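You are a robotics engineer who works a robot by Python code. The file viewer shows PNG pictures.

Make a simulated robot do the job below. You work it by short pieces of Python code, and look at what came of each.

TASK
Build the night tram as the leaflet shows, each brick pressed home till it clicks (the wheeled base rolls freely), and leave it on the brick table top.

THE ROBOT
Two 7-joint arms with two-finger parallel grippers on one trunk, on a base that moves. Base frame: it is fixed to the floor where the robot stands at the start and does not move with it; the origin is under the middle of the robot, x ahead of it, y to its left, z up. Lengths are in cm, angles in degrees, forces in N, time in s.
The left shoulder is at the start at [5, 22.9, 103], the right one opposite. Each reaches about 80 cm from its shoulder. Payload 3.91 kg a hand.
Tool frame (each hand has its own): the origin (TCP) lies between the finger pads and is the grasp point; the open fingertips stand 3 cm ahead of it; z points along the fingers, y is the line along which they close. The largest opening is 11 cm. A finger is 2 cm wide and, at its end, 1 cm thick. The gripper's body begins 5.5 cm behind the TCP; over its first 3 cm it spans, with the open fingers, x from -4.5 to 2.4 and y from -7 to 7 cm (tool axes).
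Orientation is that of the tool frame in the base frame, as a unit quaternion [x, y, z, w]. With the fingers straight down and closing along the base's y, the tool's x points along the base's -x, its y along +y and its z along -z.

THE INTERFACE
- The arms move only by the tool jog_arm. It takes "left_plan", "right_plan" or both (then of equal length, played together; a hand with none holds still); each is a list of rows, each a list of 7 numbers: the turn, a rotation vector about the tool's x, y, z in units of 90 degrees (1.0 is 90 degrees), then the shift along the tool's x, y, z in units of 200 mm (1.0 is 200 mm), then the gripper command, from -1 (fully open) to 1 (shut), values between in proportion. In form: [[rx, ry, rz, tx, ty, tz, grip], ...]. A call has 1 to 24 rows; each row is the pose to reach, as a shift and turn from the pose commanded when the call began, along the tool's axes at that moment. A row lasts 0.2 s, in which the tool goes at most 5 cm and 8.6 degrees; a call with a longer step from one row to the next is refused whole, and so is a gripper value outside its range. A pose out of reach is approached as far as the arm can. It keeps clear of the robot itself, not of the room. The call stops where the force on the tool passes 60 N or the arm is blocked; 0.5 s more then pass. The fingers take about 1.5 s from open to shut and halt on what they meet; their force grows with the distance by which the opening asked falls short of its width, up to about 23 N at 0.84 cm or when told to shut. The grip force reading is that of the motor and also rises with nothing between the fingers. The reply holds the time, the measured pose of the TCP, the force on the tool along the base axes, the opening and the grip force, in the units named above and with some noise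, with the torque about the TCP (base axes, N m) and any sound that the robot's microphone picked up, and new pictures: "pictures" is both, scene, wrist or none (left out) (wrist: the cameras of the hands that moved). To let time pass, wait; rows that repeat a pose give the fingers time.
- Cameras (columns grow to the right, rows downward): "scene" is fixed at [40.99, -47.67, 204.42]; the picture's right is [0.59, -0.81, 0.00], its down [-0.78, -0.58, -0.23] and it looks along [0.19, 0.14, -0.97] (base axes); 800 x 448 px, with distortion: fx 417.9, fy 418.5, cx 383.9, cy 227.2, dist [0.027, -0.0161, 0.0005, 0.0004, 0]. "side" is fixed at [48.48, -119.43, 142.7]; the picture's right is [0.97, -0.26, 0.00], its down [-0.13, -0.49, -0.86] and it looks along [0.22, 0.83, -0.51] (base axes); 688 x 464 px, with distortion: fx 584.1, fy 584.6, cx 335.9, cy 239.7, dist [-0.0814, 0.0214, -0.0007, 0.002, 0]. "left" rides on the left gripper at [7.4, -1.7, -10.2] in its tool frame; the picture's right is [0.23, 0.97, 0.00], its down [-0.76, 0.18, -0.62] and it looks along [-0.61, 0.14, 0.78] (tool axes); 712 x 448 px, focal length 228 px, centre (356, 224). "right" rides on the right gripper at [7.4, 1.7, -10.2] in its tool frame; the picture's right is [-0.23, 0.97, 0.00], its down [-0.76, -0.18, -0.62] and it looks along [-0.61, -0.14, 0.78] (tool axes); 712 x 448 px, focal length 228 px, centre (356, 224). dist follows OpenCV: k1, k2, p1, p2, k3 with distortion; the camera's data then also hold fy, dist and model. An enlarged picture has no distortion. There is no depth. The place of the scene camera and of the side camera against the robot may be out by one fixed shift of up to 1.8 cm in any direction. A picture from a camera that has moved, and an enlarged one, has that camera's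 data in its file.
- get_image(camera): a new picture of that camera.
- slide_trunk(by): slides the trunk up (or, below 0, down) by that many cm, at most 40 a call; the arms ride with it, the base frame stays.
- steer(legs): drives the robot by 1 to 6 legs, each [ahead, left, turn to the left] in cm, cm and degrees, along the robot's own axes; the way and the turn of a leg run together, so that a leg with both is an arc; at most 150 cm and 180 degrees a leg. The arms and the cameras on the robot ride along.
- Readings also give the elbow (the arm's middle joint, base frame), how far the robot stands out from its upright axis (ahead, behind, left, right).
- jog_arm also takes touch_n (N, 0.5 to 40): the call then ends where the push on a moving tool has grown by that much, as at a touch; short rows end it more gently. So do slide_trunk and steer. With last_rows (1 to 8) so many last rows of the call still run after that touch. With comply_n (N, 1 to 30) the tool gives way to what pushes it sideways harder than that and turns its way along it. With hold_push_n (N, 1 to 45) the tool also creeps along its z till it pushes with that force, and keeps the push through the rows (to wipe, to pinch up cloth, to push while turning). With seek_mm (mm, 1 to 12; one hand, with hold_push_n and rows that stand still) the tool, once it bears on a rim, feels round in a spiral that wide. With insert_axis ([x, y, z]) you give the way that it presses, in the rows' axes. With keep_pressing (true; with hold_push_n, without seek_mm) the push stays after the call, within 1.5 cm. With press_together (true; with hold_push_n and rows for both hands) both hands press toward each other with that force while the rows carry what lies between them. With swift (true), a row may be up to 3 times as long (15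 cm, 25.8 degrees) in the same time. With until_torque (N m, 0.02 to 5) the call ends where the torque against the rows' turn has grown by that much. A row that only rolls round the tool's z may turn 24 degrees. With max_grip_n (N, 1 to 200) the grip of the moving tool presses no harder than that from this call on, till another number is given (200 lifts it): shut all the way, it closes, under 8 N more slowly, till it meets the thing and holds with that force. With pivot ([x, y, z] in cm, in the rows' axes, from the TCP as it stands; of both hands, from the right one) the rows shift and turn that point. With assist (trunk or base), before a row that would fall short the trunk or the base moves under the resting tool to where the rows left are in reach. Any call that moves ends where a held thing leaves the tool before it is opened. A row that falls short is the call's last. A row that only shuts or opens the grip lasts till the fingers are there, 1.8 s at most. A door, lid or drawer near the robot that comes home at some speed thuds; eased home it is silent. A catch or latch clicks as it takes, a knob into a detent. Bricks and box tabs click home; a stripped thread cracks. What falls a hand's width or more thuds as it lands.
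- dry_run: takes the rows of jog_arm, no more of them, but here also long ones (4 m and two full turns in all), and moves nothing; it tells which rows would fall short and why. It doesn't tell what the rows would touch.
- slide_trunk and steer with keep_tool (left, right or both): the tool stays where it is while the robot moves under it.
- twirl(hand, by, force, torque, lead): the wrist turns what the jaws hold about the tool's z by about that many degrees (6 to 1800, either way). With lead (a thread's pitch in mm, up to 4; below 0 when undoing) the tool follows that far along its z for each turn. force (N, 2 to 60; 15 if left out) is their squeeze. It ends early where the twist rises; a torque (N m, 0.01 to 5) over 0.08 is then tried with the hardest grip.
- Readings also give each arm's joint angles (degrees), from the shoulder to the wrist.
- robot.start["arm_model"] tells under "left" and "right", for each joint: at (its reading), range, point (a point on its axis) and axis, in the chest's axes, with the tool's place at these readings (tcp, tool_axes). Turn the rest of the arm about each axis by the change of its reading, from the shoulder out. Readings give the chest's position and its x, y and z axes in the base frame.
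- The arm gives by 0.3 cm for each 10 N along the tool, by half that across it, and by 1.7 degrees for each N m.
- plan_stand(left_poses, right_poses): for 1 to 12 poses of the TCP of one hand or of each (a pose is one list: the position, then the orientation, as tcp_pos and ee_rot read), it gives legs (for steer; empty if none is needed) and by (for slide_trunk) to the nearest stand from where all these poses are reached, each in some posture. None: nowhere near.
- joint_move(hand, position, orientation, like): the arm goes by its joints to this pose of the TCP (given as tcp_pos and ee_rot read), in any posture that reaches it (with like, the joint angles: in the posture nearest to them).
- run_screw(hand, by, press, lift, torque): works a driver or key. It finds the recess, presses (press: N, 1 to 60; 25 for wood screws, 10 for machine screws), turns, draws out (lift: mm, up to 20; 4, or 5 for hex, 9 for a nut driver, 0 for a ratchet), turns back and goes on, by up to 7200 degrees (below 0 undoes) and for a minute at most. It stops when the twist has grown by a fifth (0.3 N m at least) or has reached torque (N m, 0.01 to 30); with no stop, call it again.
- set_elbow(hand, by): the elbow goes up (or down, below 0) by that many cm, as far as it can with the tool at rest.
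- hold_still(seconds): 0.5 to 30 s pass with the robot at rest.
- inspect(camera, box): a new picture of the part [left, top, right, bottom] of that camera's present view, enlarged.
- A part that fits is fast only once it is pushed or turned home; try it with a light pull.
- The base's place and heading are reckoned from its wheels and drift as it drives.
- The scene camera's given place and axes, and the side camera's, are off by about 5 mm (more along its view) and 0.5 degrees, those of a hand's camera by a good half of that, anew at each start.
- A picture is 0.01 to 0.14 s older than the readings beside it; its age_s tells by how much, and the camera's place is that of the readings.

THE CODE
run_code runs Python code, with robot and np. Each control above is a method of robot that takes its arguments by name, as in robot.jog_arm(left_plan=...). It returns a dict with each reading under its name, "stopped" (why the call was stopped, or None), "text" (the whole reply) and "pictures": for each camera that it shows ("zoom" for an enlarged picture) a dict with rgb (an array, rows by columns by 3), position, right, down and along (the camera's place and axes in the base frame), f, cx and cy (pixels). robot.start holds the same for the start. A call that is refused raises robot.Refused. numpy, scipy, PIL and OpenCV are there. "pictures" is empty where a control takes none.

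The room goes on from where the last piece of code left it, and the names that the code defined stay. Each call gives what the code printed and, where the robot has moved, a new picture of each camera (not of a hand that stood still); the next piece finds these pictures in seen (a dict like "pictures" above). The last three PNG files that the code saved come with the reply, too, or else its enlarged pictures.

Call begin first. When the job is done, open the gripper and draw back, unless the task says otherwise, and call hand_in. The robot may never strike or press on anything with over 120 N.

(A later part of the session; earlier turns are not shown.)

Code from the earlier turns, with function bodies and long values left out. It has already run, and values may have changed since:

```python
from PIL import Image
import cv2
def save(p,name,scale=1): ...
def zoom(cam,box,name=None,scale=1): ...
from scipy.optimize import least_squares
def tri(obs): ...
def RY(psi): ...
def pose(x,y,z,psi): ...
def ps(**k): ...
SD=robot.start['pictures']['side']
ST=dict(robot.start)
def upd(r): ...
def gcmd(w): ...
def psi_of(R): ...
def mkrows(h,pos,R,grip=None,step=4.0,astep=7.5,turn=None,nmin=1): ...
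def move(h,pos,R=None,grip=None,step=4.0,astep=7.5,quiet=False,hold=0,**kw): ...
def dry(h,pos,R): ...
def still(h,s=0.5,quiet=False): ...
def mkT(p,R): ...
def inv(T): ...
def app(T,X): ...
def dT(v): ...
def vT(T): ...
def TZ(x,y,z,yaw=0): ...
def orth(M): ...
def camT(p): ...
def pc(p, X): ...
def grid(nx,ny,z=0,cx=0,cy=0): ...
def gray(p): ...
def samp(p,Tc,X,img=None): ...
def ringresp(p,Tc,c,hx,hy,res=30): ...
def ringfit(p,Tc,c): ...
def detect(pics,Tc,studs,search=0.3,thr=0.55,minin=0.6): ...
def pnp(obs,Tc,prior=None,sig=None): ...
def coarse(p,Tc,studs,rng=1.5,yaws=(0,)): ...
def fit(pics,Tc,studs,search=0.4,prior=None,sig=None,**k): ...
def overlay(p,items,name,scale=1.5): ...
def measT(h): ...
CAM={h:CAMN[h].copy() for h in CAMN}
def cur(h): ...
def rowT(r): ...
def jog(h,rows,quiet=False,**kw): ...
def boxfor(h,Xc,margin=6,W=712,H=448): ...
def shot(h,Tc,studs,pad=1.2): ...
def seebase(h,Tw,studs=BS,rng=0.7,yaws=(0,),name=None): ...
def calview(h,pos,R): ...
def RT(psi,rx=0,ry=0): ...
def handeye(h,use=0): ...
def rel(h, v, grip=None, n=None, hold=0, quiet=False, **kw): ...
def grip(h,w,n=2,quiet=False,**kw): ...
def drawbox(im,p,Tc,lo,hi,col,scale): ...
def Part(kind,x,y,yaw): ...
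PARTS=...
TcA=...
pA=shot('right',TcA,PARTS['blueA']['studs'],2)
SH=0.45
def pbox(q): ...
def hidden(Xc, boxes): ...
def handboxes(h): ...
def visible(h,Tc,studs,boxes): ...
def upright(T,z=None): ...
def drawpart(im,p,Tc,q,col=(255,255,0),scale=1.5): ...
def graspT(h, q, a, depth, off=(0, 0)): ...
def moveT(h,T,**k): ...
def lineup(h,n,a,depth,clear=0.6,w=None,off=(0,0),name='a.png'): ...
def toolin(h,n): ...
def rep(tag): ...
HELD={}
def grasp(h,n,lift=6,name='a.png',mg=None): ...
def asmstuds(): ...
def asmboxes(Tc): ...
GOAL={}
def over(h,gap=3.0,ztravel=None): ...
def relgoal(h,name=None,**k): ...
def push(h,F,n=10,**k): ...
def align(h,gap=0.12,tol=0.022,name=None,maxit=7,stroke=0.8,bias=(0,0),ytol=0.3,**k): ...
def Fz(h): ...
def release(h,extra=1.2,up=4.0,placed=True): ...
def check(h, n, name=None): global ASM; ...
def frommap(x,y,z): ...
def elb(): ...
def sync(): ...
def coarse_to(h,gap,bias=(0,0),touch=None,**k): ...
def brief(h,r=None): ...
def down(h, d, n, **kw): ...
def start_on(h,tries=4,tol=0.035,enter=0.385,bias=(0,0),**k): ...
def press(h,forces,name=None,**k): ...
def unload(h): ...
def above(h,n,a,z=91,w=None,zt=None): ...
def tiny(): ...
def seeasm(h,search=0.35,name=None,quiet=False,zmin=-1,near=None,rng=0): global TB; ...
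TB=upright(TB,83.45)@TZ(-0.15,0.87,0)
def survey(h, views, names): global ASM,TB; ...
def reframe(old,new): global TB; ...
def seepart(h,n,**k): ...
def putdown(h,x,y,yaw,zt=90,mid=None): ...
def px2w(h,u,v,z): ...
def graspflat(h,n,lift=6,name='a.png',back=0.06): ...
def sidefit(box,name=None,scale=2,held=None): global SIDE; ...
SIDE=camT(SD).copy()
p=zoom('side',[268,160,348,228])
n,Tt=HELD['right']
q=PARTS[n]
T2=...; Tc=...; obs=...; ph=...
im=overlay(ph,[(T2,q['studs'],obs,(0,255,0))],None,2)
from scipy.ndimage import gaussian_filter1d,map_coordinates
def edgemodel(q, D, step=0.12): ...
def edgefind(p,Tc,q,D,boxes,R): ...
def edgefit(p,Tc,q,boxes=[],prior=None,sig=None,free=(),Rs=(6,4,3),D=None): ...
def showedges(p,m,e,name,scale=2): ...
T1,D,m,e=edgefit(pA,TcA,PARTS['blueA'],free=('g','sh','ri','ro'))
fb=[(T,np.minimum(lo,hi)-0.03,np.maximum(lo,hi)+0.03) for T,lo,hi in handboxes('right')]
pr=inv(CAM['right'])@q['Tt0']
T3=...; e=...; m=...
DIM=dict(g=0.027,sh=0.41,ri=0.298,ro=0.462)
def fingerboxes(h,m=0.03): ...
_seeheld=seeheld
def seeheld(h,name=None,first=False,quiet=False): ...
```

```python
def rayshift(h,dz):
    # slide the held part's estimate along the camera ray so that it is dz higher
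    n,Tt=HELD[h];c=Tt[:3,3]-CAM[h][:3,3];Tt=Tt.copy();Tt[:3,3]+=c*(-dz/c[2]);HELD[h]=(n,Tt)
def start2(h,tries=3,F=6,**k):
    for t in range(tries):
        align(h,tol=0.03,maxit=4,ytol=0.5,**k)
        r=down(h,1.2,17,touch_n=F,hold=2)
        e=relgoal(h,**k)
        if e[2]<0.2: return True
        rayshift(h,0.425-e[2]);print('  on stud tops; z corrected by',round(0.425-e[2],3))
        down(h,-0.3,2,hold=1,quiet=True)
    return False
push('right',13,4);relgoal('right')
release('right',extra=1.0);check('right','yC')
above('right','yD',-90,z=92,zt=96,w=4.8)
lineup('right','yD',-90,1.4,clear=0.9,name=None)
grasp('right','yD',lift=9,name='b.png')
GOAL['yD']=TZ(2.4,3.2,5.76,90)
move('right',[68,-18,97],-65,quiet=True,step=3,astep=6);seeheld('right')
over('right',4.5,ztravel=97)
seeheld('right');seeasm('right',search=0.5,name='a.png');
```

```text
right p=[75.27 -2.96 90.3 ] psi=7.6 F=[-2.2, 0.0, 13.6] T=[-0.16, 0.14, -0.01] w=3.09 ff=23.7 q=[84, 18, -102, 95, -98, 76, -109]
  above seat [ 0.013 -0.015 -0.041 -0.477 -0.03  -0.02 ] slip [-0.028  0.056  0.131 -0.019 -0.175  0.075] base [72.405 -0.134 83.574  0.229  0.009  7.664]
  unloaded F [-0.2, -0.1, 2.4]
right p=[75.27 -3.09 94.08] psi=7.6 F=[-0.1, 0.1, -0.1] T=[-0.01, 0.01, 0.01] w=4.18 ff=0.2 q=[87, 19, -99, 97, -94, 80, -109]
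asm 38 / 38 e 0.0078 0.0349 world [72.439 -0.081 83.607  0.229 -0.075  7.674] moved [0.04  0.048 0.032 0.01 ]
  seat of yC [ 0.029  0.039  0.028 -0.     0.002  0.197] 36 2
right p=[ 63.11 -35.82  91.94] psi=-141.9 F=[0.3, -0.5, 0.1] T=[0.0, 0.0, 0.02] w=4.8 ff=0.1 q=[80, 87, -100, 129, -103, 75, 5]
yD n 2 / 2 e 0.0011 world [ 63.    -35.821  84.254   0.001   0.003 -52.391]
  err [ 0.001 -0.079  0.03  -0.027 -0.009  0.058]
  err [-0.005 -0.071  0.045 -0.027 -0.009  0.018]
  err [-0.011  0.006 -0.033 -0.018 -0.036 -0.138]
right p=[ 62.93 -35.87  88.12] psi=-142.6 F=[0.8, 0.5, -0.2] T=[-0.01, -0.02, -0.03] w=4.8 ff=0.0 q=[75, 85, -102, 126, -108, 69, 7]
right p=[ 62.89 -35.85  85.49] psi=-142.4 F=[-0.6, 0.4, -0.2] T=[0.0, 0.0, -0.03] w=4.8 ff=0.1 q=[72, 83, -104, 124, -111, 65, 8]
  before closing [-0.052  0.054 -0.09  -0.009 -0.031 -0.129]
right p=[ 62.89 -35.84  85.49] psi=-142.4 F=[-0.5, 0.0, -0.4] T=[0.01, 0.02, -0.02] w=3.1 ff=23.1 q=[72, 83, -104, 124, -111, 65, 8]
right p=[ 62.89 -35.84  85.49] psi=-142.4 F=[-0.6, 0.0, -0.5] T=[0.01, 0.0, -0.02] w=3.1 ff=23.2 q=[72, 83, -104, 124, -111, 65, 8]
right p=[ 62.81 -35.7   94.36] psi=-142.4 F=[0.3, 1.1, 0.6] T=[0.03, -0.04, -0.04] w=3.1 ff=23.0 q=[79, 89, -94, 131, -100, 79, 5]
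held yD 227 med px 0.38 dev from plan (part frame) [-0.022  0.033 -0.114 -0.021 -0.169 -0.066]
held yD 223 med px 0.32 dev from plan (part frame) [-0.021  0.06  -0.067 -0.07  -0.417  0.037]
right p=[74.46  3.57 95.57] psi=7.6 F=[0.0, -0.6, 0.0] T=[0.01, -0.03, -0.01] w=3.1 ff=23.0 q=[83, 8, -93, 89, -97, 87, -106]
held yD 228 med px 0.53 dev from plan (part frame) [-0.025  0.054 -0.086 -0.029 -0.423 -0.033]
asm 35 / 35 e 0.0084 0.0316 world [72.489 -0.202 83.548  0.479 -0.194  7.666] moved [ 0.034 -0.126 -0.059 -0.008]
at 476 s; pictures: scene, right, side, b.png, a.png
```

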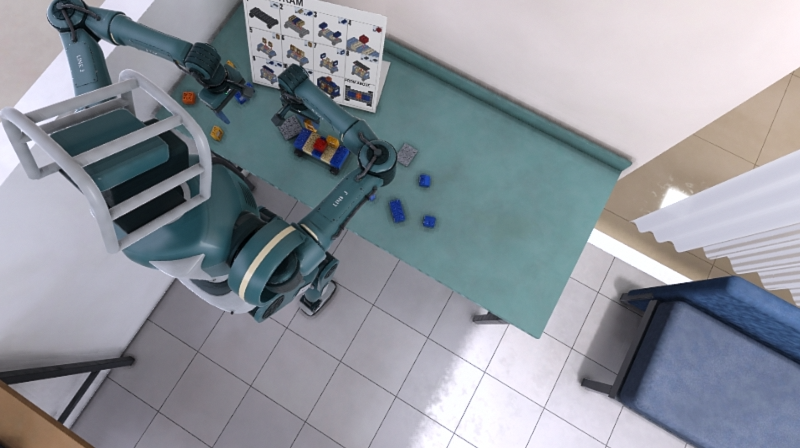

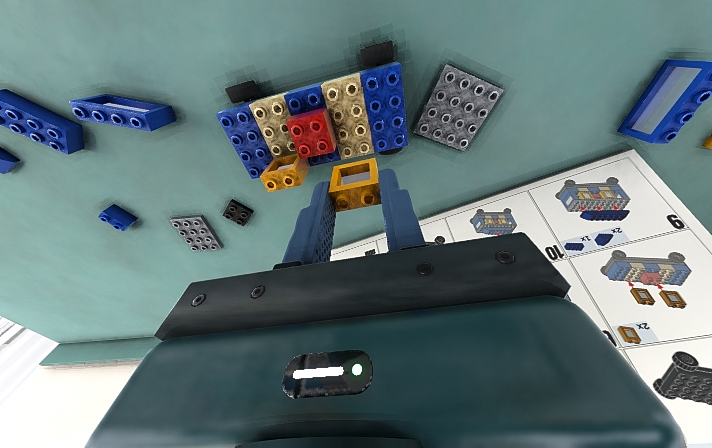

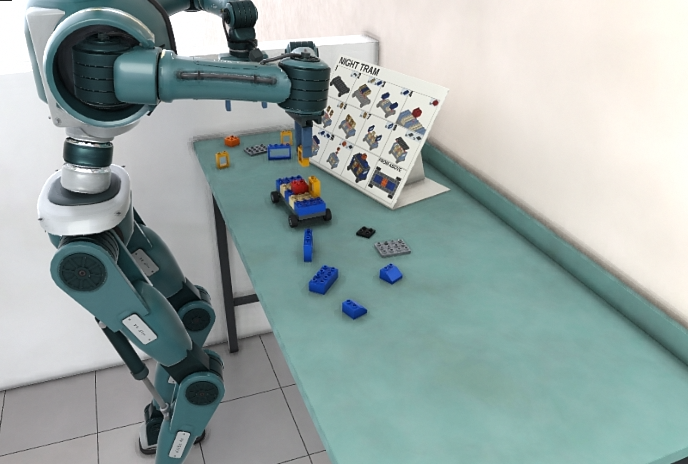

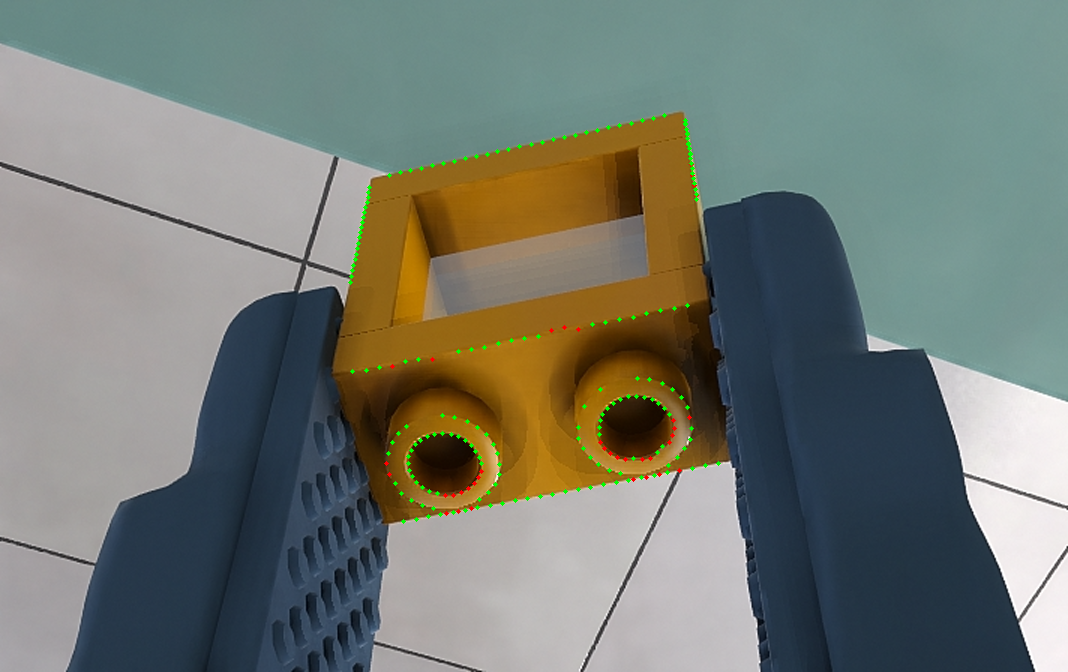

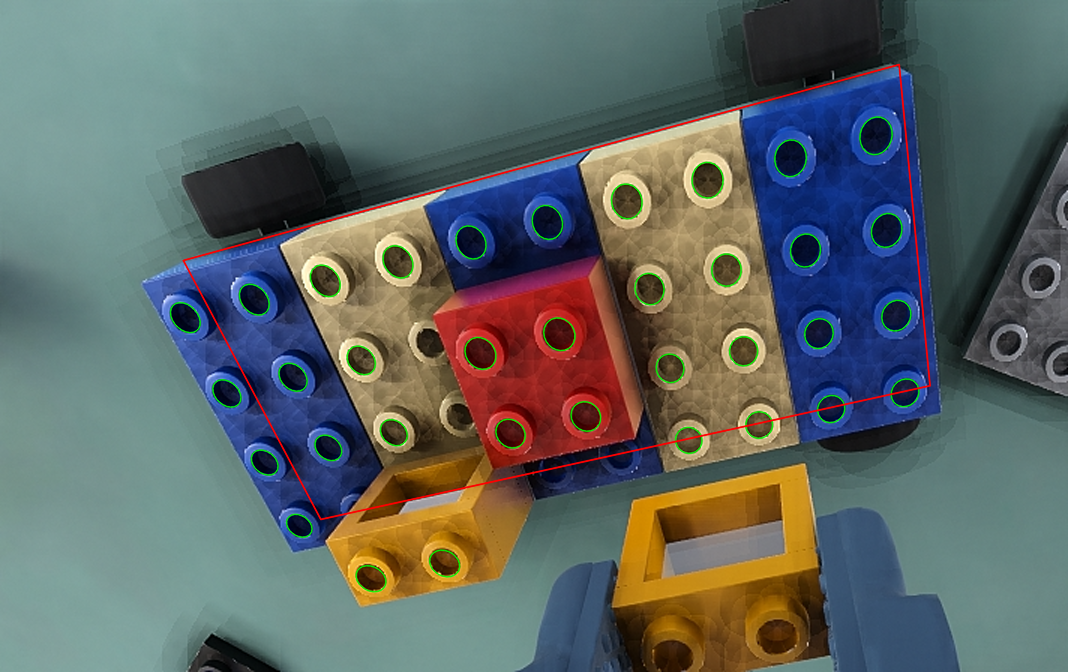

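```python
_asmstuds=asmstuds;ZMAX=2.5
def asmstuds():
    st=_asmstuds();return st[st[:,2]<ZMAX]
coarse_to('right',2.2,(0.15,-0.15));coarse_to('right',0.6,(0.15,-0.15),touch=3)
seeheld('right')
ok=False
if start2('right'): ok=press('right',[8,13])
zoom('side',[270,155,345,215],'c.png',1.5);
```

```text
held yD 228 med px 0.65 dev from plan (part frame) [-0.025  0.053 -0.085 -0.006 -0.43  -0.005]
asm 27 / 27 e 0.0038 0.0143 world [72.495 -0.215 83.488  0.234  0.044  7.7  ] moved [ 0.005  0.059 -0.054  0.027]
  bottom xy [ 0.1   -0.111] gap 0.635 ang [ 0.129  0.293 -0.006]
  bottom xy [ 0.035 -0.05 ] gap 0.135 ang [0.108 0.295 0.008]
  bottom xy [ 0.013 -0.003] gap 0.066 ang [-0.095 -0.371  0.017]
right p=[74.38  3.24 90.48] psi=7.7 F=[-0.7, -0.4, 0.4] T=[-0.05, 0.01, 0.03] w=3.1 ff=23.0 q=[79, 8, -96, 87, -101, 82, -107] | heard: click / stopped in row 14 (right hand): touch
  above seat [-0.016 -0.021 -0.02  -0.1   -0.636 -0.014] slip [-0.024  0.059 -0.07  -0.052 -0.689  0.136] base [72.355 -0.271 83.419  0.05   0.051  7.832]
right p=[74.42  3.4  90.46] psi=7.7 F=[-0.6, -0.5, 8.3] T=[-0.09, 0.06, 0.02] w=3.1 ff=22.9 q=[78, 8, -96, 87, -101, 82, -107]
  above seat [-0.016 -0.025 -0.028 -0.058 -0.645  0.006] slip [-0.025  0.056 -0.075 -0.032 -0.681  0.15 ] base [72.394 -0.099 83.396  0.149  0.027  7.825]
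right p=[74.43  3.4  90.46] psi=7.7 F=[-2.4, -1.1, 12.8] T=[-0.11, 0.1, -0.01] w=3.1 ff=23.4 q=[78, 8, -96, 87, -101, 82, -107]
  above seat [-0.014 -0.02  -0.025 -0.095 -0.622 -0.003] slip [-0.023  0.059 -0.071 -0.029 -0.659  0.137] base [72.403 -0.099 83.398  0.147  0.068  7.822]
at 490 s; pictures: scene, right, side, c.png
```

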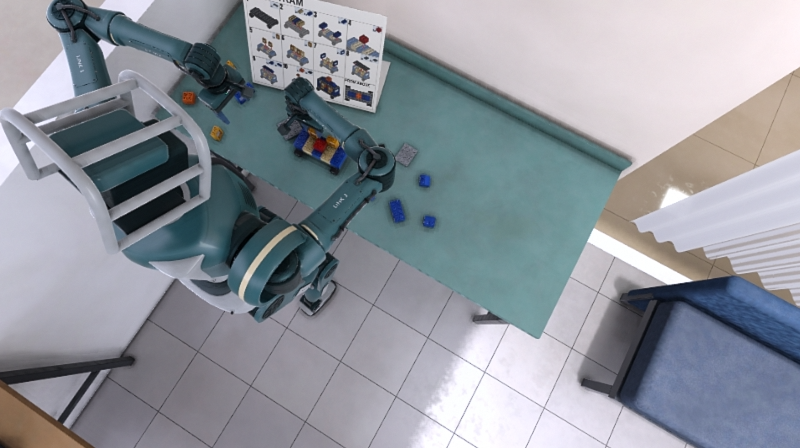

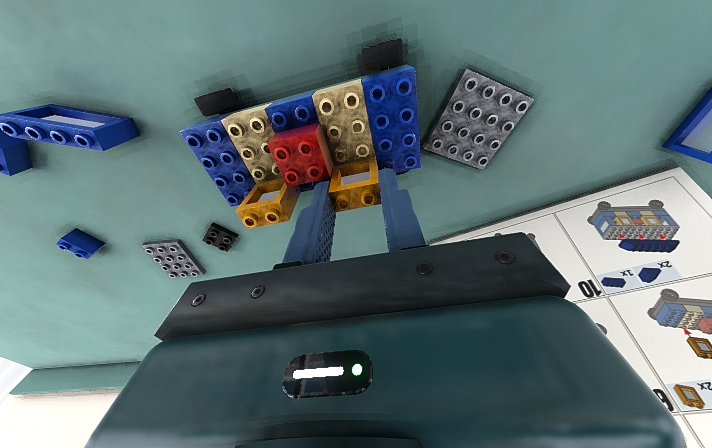

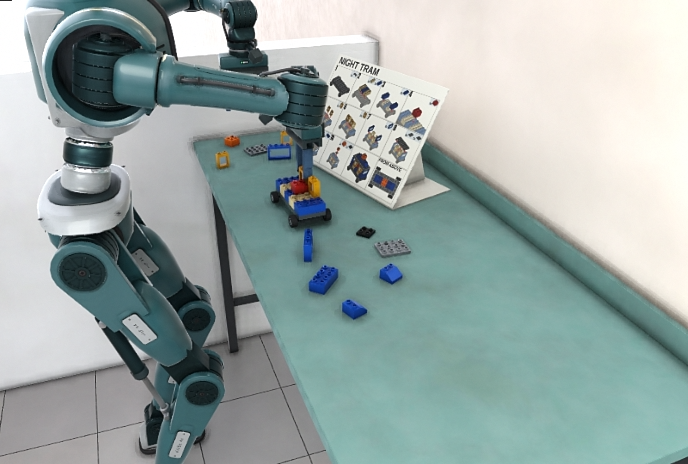

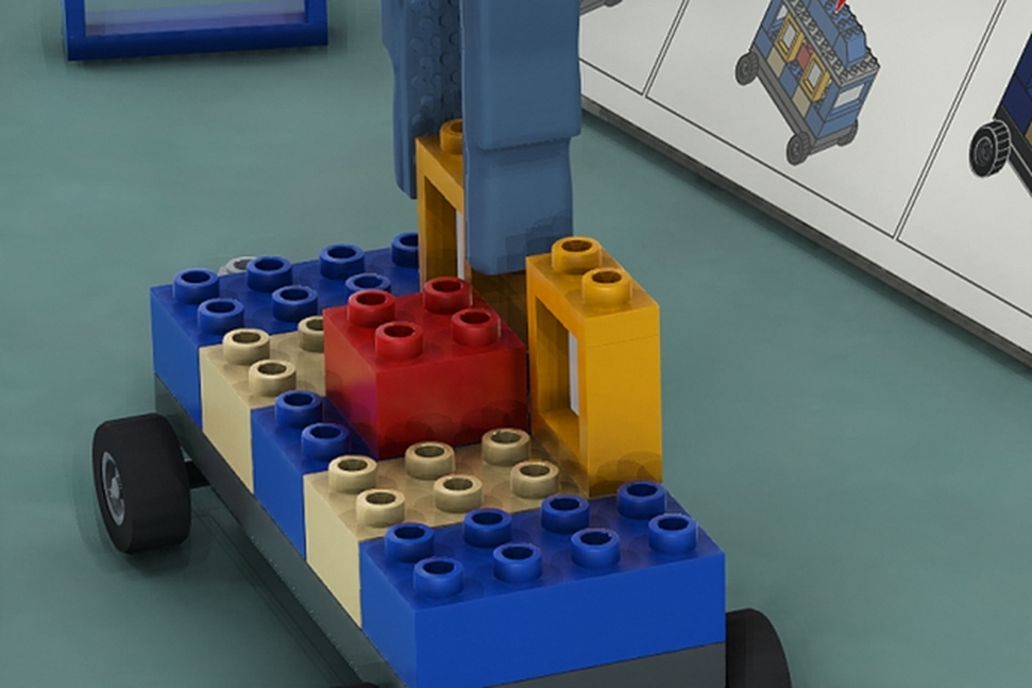

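```python
release('right',extra=1.0);check('right','yD')
move('right',[74,-8,98],-20,quiet=True);move('right',[72,-26,98],-50,quiet=True)
r=upd(robot.slide_trunk(by=5,keep_tool='both'));print(r['stopped'],ST['chest position'],ST['trunk travel left (down, up)']);sync()
above('left','yA',90,z=92,zt=96,w=4.8)
lineup('left','yA',90,1.4,clear=0.9,name='a.png');print(elb())
```

```text
unloaded F [1.9, -0.2, -0.4]
right p=[74.51  3.24 94.43] psi=7.7 F=[0.1, -0.3, 0.4] T=[-0.02, -0.04, 0.02] w=4.21 ff=0.2 q=[82, 9, -93, 90, -98, 85, -106]
asm 27 / 27 e 0.0037 0.0084 world [72.356 -0.188 83.549  0.168  0.042  7.856] moved [-0.059 -0.082  0.151  0.034]
  seat of yD [-0.006  0.007 -0.006 -0.    -0.001 -0.202] 27 2
None [32.36, -0.6, 125.36] [-47.5, 2.8]
left p=[57.35 30.44 92.02] psi=108.1 F=[0.4, 1.0, 0.0] T=[-0.02, -0.02, -0.02] w=4.78 ff=0.2 q=[77, 84, -113, 137, -119, 68, -13]
elbow (18.6, array([ 41.82,  53.1 , 123.13]))
yA n 2 / 2 e 0.0 world [57.745 30.581 84.189  0.    -0.    17.621]
  err [-0.053 -0.008  0.076  0.017  0.023  0.033]
  err [-0.026 -0.012  0.062  0.04   0.006  0.046]
  err [-0.004  0.094 -0.019  0.04   0.006  0.029]
left p=[57.78 30.54 88.16] psi=107.7 F=[0.2, -0.5, 0.2] T=[0.01, 0.03, 0.02] w=4.78 ff=0.0 q=[71, 79, -115, 131, -125, 61, -10]
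(18.0, array([ 44.18,  52.48, 122.52]))
at 504 s; pictures: scene, right, left, side, a.png
```

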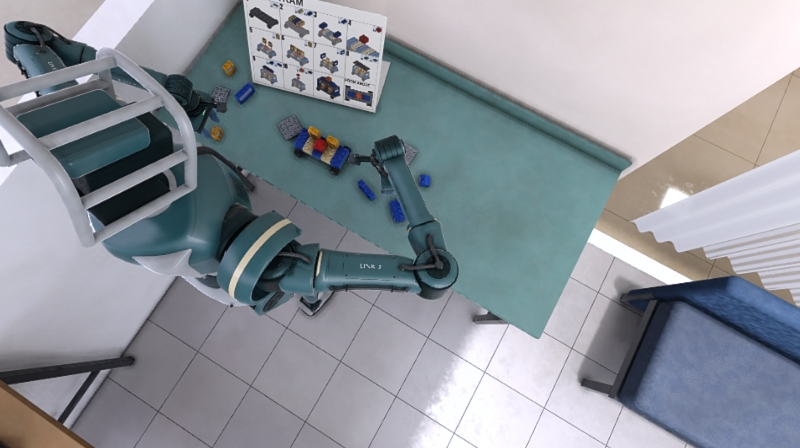

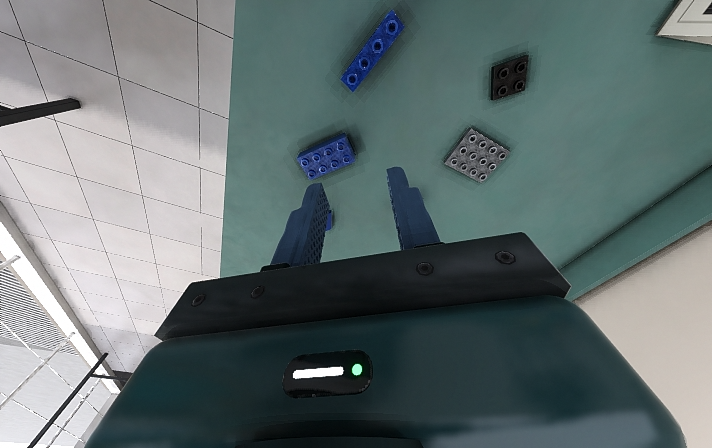

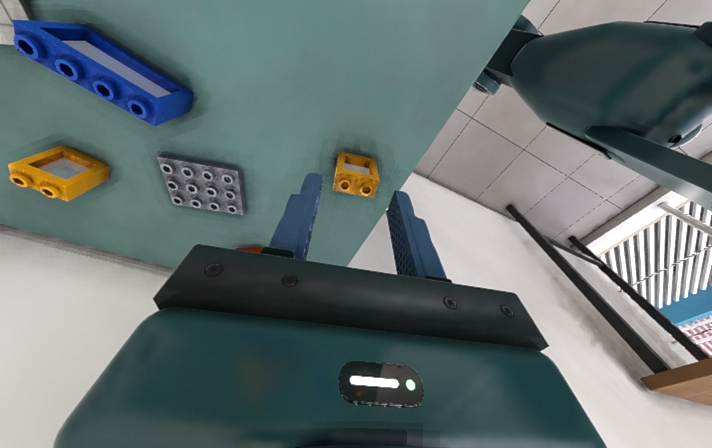

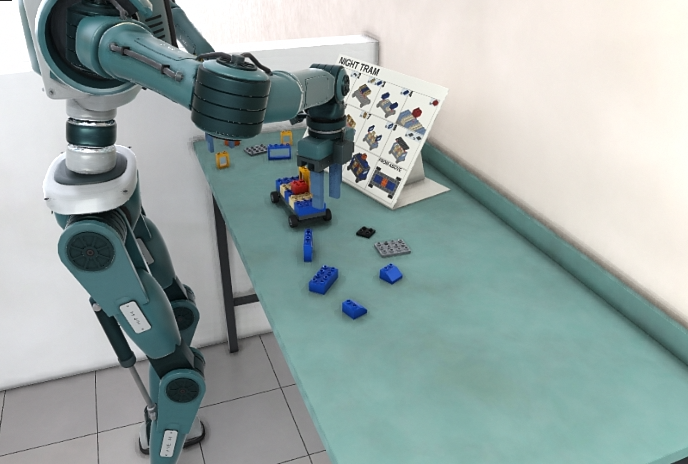

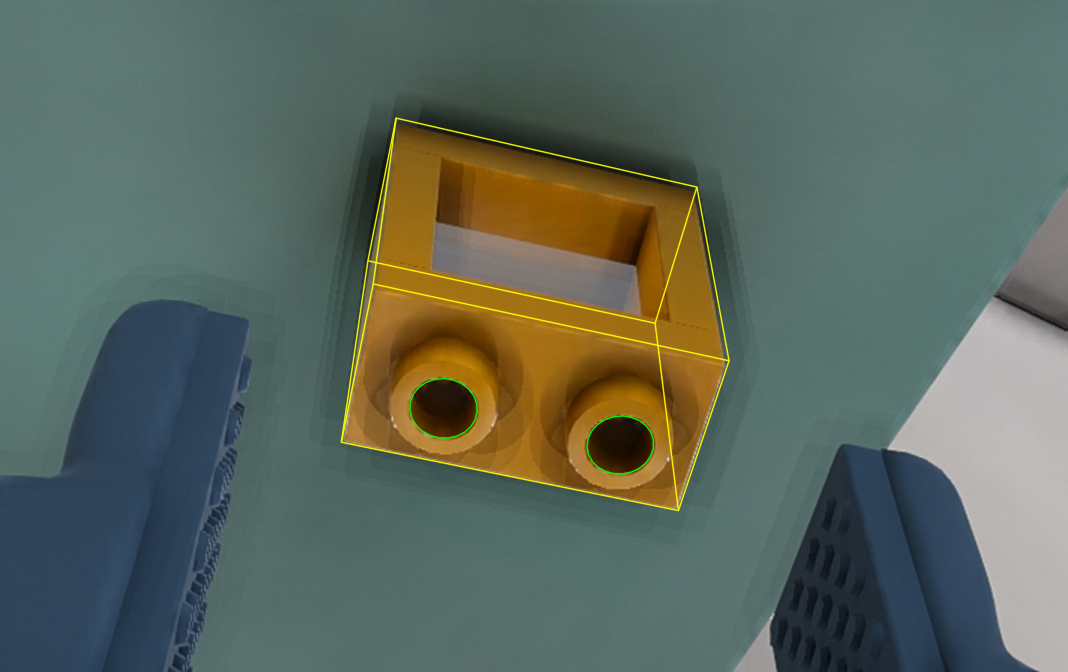

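```python
def check(h,n,name=None):
    q=PARTS[n];Bt=seeasm(h,name=name,search=0.45);Tc=inv(CAM[h])@Bt
    p2=shot(h,Tc@GOAL[n],np.vstack([q['studs'],q['studs']-[0,0,q['h']]]),pad=1.6)
    T2,o2,e2=fit([p2],Tc@GOAL[n],q['studs'],search=0.3,prior=Tc@GOAL[n],sig=[5,5,1 if len(q['studs'])>3 else .03,1,1,10],minin=0.45)
    print('  seat of',n,None if T2 is None else vT(inv(Tc@GOAL[n])@T2),len(o2))
CLK=[]
_jog=jog
def jog(h,rows,quiet=False,**kw):
    r=_jog(h,rows,quiet,**kw)
    if 'heard' in r['text']:
        s=[l for l in r['text'].split('\n') if 'heard' in l];CLK.append((ST['time'],HELD.get(h,(None,))[0],s))
        if quiet: print('  >>',s)
    return r
def clicked(n): return any(c[1]==n and 'click' in c[2][0] for c in CLK)
grasp('left','yA',lift=9,name='b.png')
GOAL['yA']=TZ(-2.4,-3.2,5.76,-90)
move('left',[66,16,97],70,quiet=True,step=3,astep=6);seeheld('left')
over('left',4.6,ztravel=97)
seeheld('left');seeasm('left',search=0.55,name='a.png');
```

```text
left p=[57.54 30.51 85.39] psi=107.7 F=[-0.7, 0.1, -0.4] T=[0.03, 0.02, 0.0] w=4.78 ff=0.2 q=[68, 76, -116, 127, -128, 58, -8]
  before closing [ 0.072  0.06   0.023 -0.029 -0.058  0.08 ]
left p=[57.53 30.52 85.39] psi=107.7 F=[0.9, -0.7, 0.9] T=[-0.03, 0.0, -0.02] w=3.08 ff=22.9 q=[68, 76, -116, 128, -128, 57, -9]
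left p=[57.52 30.52 85.39] psi=107.7 F=[-0.1, -0.1, -0.2] T=[0.02, 0.0, 0.01] w=3.08 ff=23.1 q=[68, 76, -116, 128, -128, 57, -9]
left p=[57.72 30.72 94.52] psi=107.7 F=[-0.1, 0.4, -0.2] T=[0.0, -0.01, -0.02] w=3.08 ff=23.6 q=[76, 87, -108, 139, -115, 70, -16]
held yA 225 med px 0.43 dev from plan (part frame) [-0.027  0.068 -0.017  0.35   0.117  0.202]
held yA 222 med px 0.46 dev from plan (part frame) [-0.032  0.077 -0.035  0.315  0.017  0.176]
left p=[70.31 -3.84 95.58] psi=7.6 F=[0.2, 0.0, -0.7] T=[0.0, 0.01, 0.0] w=3.08 ff=23.0 q=[85, 9, -104, 97, -97, 76, -83]
held yA 219 med px 0.54 dev from plan (part frame) [-0.023  0.054 -0.002  0.368  0.167  0.2  ]
asm 20 / 20 e 0.0031 0.0067 world [72.48  -0.177 83.585  0.1   -0.095  8.083] moved [ 0.124 -0.006  0.035  0.227]
at 513 s; pictures: scene, left, side, b.png, a.png
```

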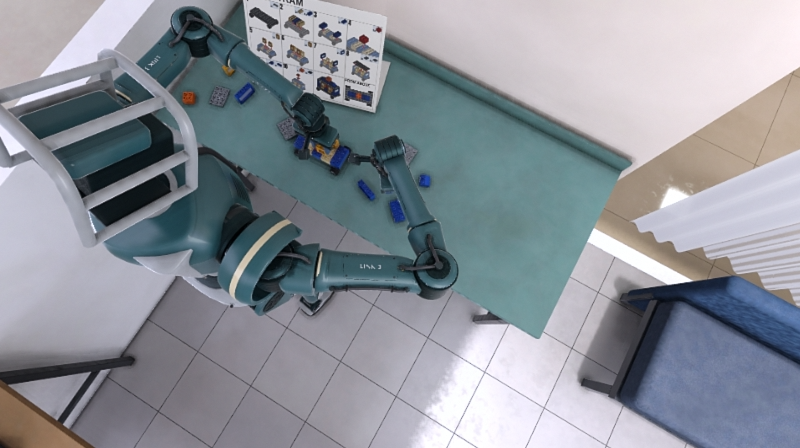

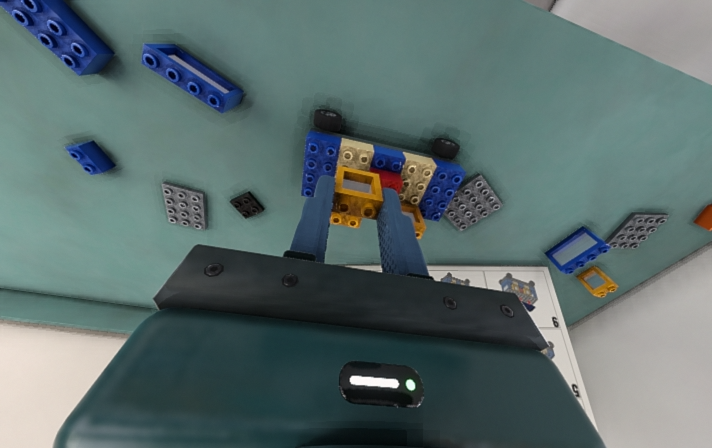

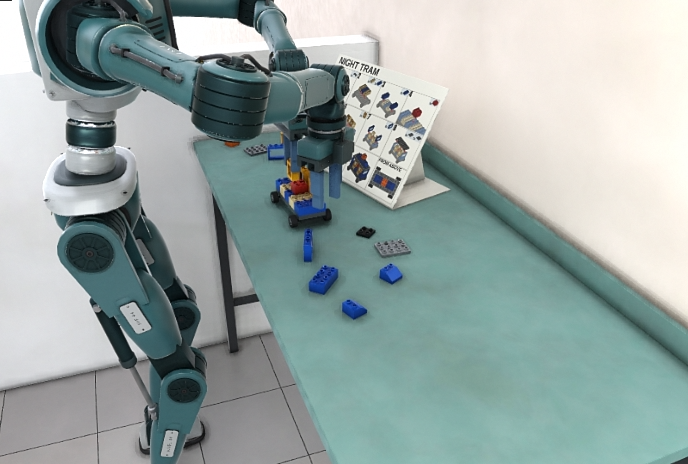

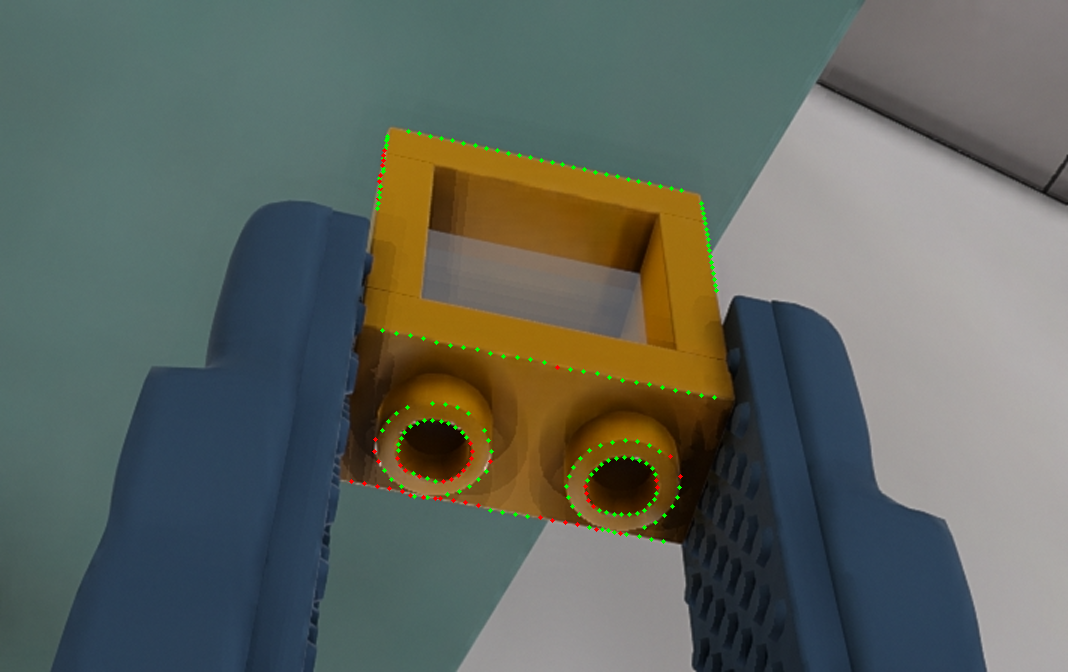

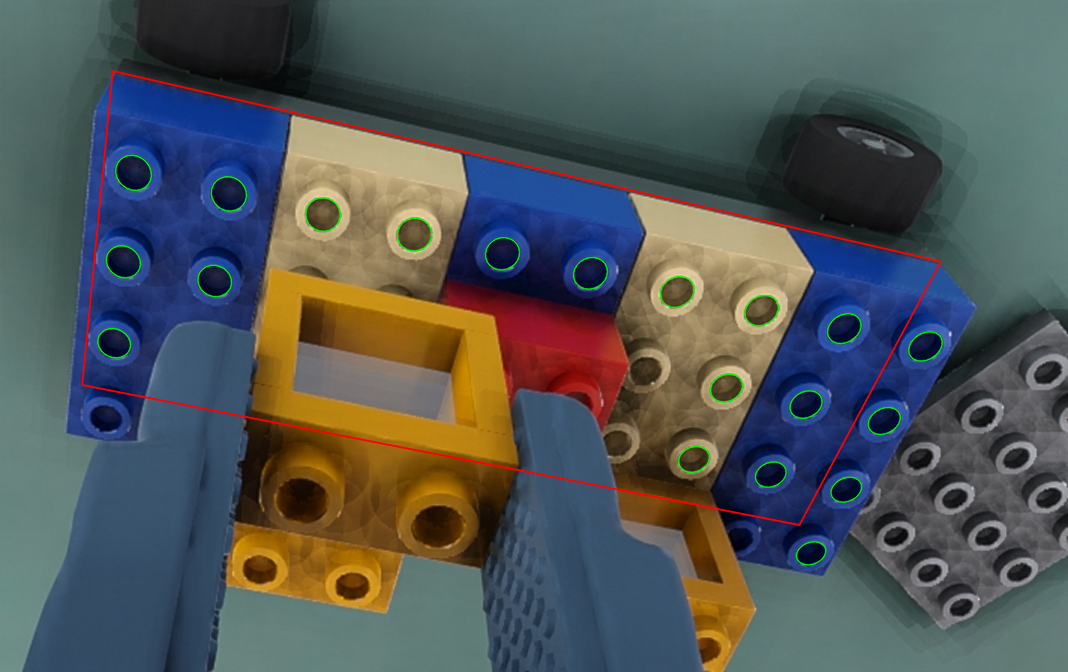

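```python
coarse_to('left',2.2,(0.15,-0.15));coarse_to('left',0.6,(0.15,-0.15),touch=3)
seeheld('left')
ok=False
if start2('left',name='a.png'): ok=press('left',[8,13])
print(clicked('yA'))
zoom('side',[265,155,340,215],'c.png',1.5);
```

```text
held yA 223 med px 0.41 dev from plan (part frame) [-0.008  0.016  0.06   0.509  0.209  0.192]
asm 14 / 14 e 0.0044 0.0118 world [72.458 -0.306 83.562  0.234 -0.07   7.856] moved [-0.134 -0.027 -0.034 -0.323]
  bottom xy [ 0.161 -0.058] gap 0.725 ang [ 0.241 -0.213  0.386]
  bottom xy [ 0.024 -0.083] gap 0.087 ang [ 0.061  0.139 -0.178]
  bottom xy [-0.011  0.156] gap 0.108 ang [ 0.003  0.16  -0.167]
  bottom xy [ 0.094 -0.04 ] gap 0.204 ang [ 0.191 -0.245  0.313]
left p=[70.46 -3.88 90.55] psi=8.3 F=[-0.8, -0.6, 1.6] T=[-0.03, 0.0, 0.04] w=3.08 ff=23.2 q=[80, 8, -108, 92, -102, 71, -84] | heard: click / stopped in row 14 (left hand): touch
  above seat [-0.038  0.019 -0.028  0.043 -0.185  0.284] slip [-0.022  0.049  0.007  0.269  0.278  0.145] base [72.42  -0.379 83.586  0.135 -0.077  8.122]
left p=[70.45 -3.91 90.55] psi=8.3 F=[0.8, 0.5, 8.6] T=[0.1, 0.09, 0.01] w=3.08 ff=23.1 q=[80, 8, -108, 92, -102, 71, -84]
  above seat [-0.037  0.015 -0.026  0.08  -0.187  0.3  ] slip [-0.018  0.05   0.007  0.257  0.332  0.167] base [72.424 -0.404 83.59   0.187 -0.139  8.129]
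left p=[70.46 -3.93 90.55] psi=8.3 F=[-0.6, 0.0, 12.6] T=[0.08, 0.07, 0.01] w=3.08 ff=23.1 q=[80, 8, -108, 92, -102, 71, -84]
  above seat [-0.038  0.011 -0.021  0.104 -0.211  0.271] slip [-0.017  0.048  0.012  0.262  0.337  0.147] base [72.433 -0.423 83.59   0.215 -0.118  8.138]
True
at 529 s; pictures: scene, left, side, a.png, c.png
```

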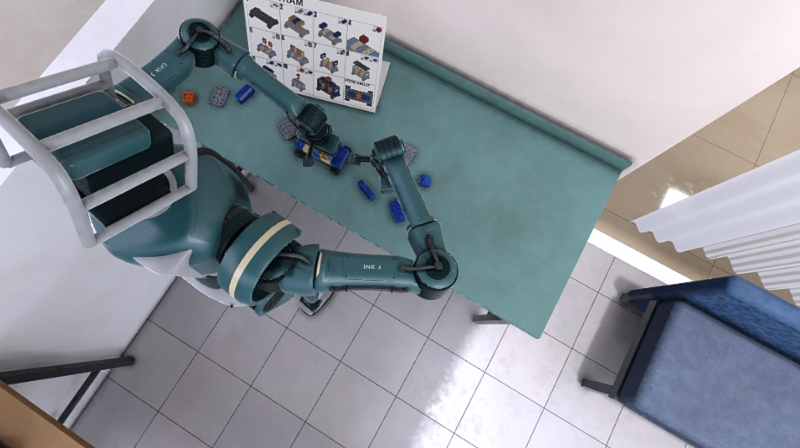

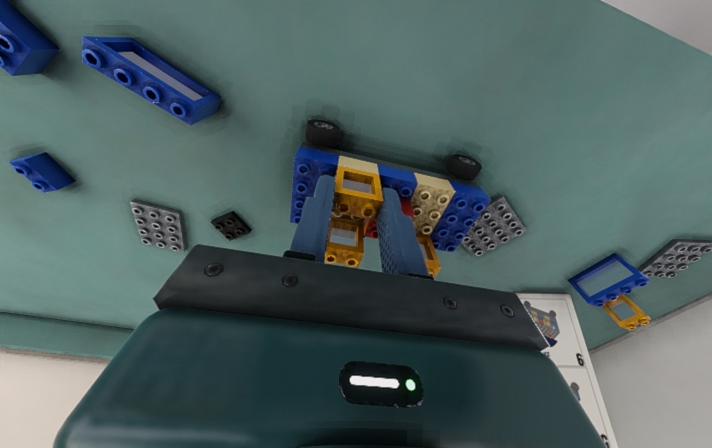

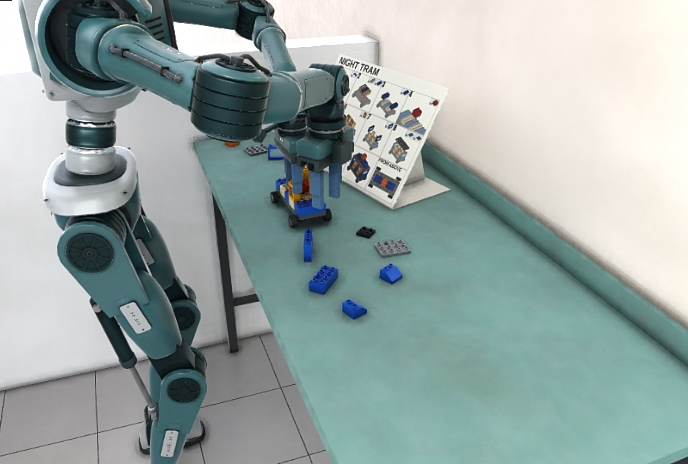

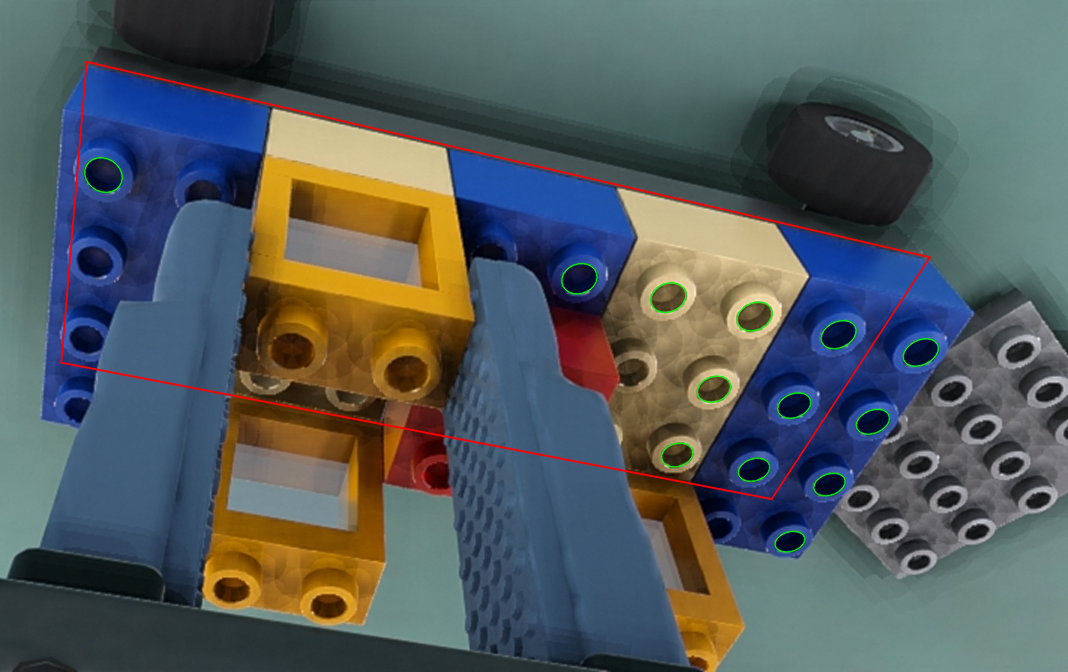

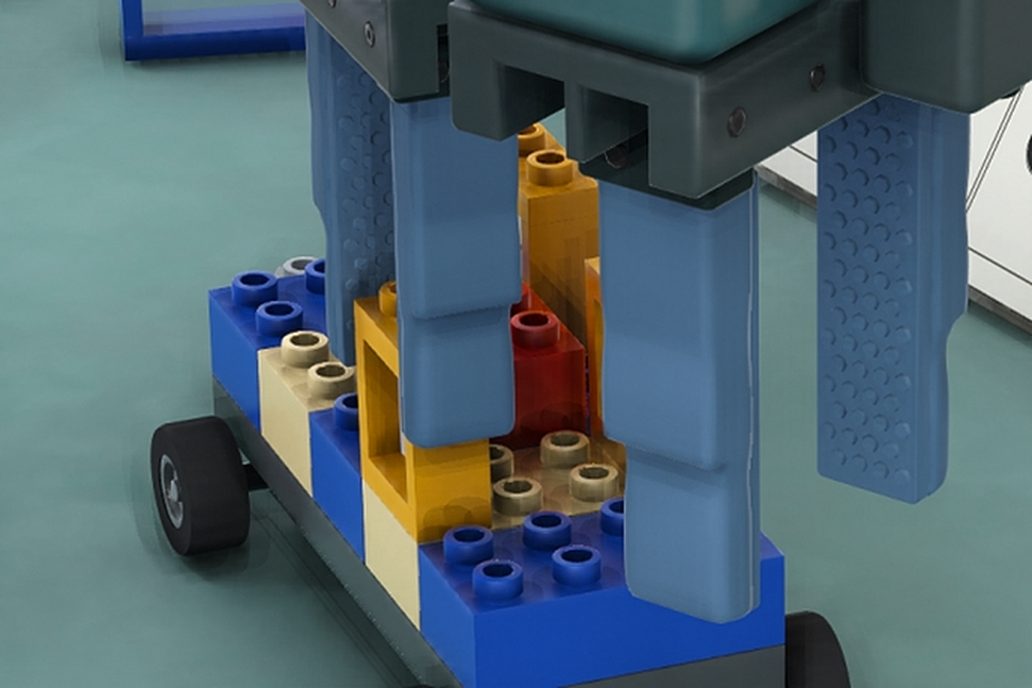

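```python
release('left',extra=1.0);check('left','yA')
move('left',[69,5,97],20,quiet=True)
move('left',[68,28,96],88,quiet=True,step=3,astep=6);print(elb())
move('left',[73,41,95],88,quiet=True,step=3);print(elb())
above('left','yB',90,z=91.5,zt=95,w=4.8)
lineup('left','yB',90,1.4,clear=0.9,name='a.png');print(elb())
zoom('side',[200,40,360,190],'c.png',1.3);
```

```text
unloaded F [0.4, 0.3, 3.4]
left p=[70.33 -3.66 94.56] psi=8.3 F=[0.4, -0.5, -0.3] T=[-0.01, 0.01, 0.03] w=4.17 ff=0.0 q=[84, 9, -105, 96, -98, 75, -83]
asm 19 / 19 e 0.0045 0.0146 world [72.486 -0.39  83.655  0.129 -0.148  8.103] moved [ 0.057  0.025  0.065 -0.035]
  seat of yA [-0.033 -0.013 -0.002  0.    -0.075  0.391] 2
(19.5, array([ 50.46,  50.67, 123.87]))
(19.7, array([ 47.09,  52.12, 124.18]))
left p=[77.4  42.49 91.33] psi=87.9 F=[-0.4, -0.2, 0.7] T=[-0.03, 0.03, 0.01] w=4.76 ff=0.0 q=[82, 66, -106, 86, -92, 66, -72]
elbow (18.6, array([ 51.66,  49.82, 122.9 ]))
yB n 2 / 2 e 0.0018 world [77.645 42.44  84.298  0.     0.005 -3.198]
  err [ 0.103 -0.035 -0.064 -0.06   0.022  0.071]
  err [-0.043  0.09   0.024 -0.06   0.022  0.135]
  err [-0.008 -0.009  0.03   0.038 -0.082  0.118]
left p=[77.68 42.47 88.15] psi=86.7 F=[-0.4, -0.1, -1.0] T=[0.02, -0.02, 0.01] w=4.76 ff=0.0 q=[78, 64, -108, 82, -91, 61, -74]
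(17.8, array([ 52.36,  49.25, 122.  ]))
at 542 s; pictures: scene, left, side, a.png, c.png
```

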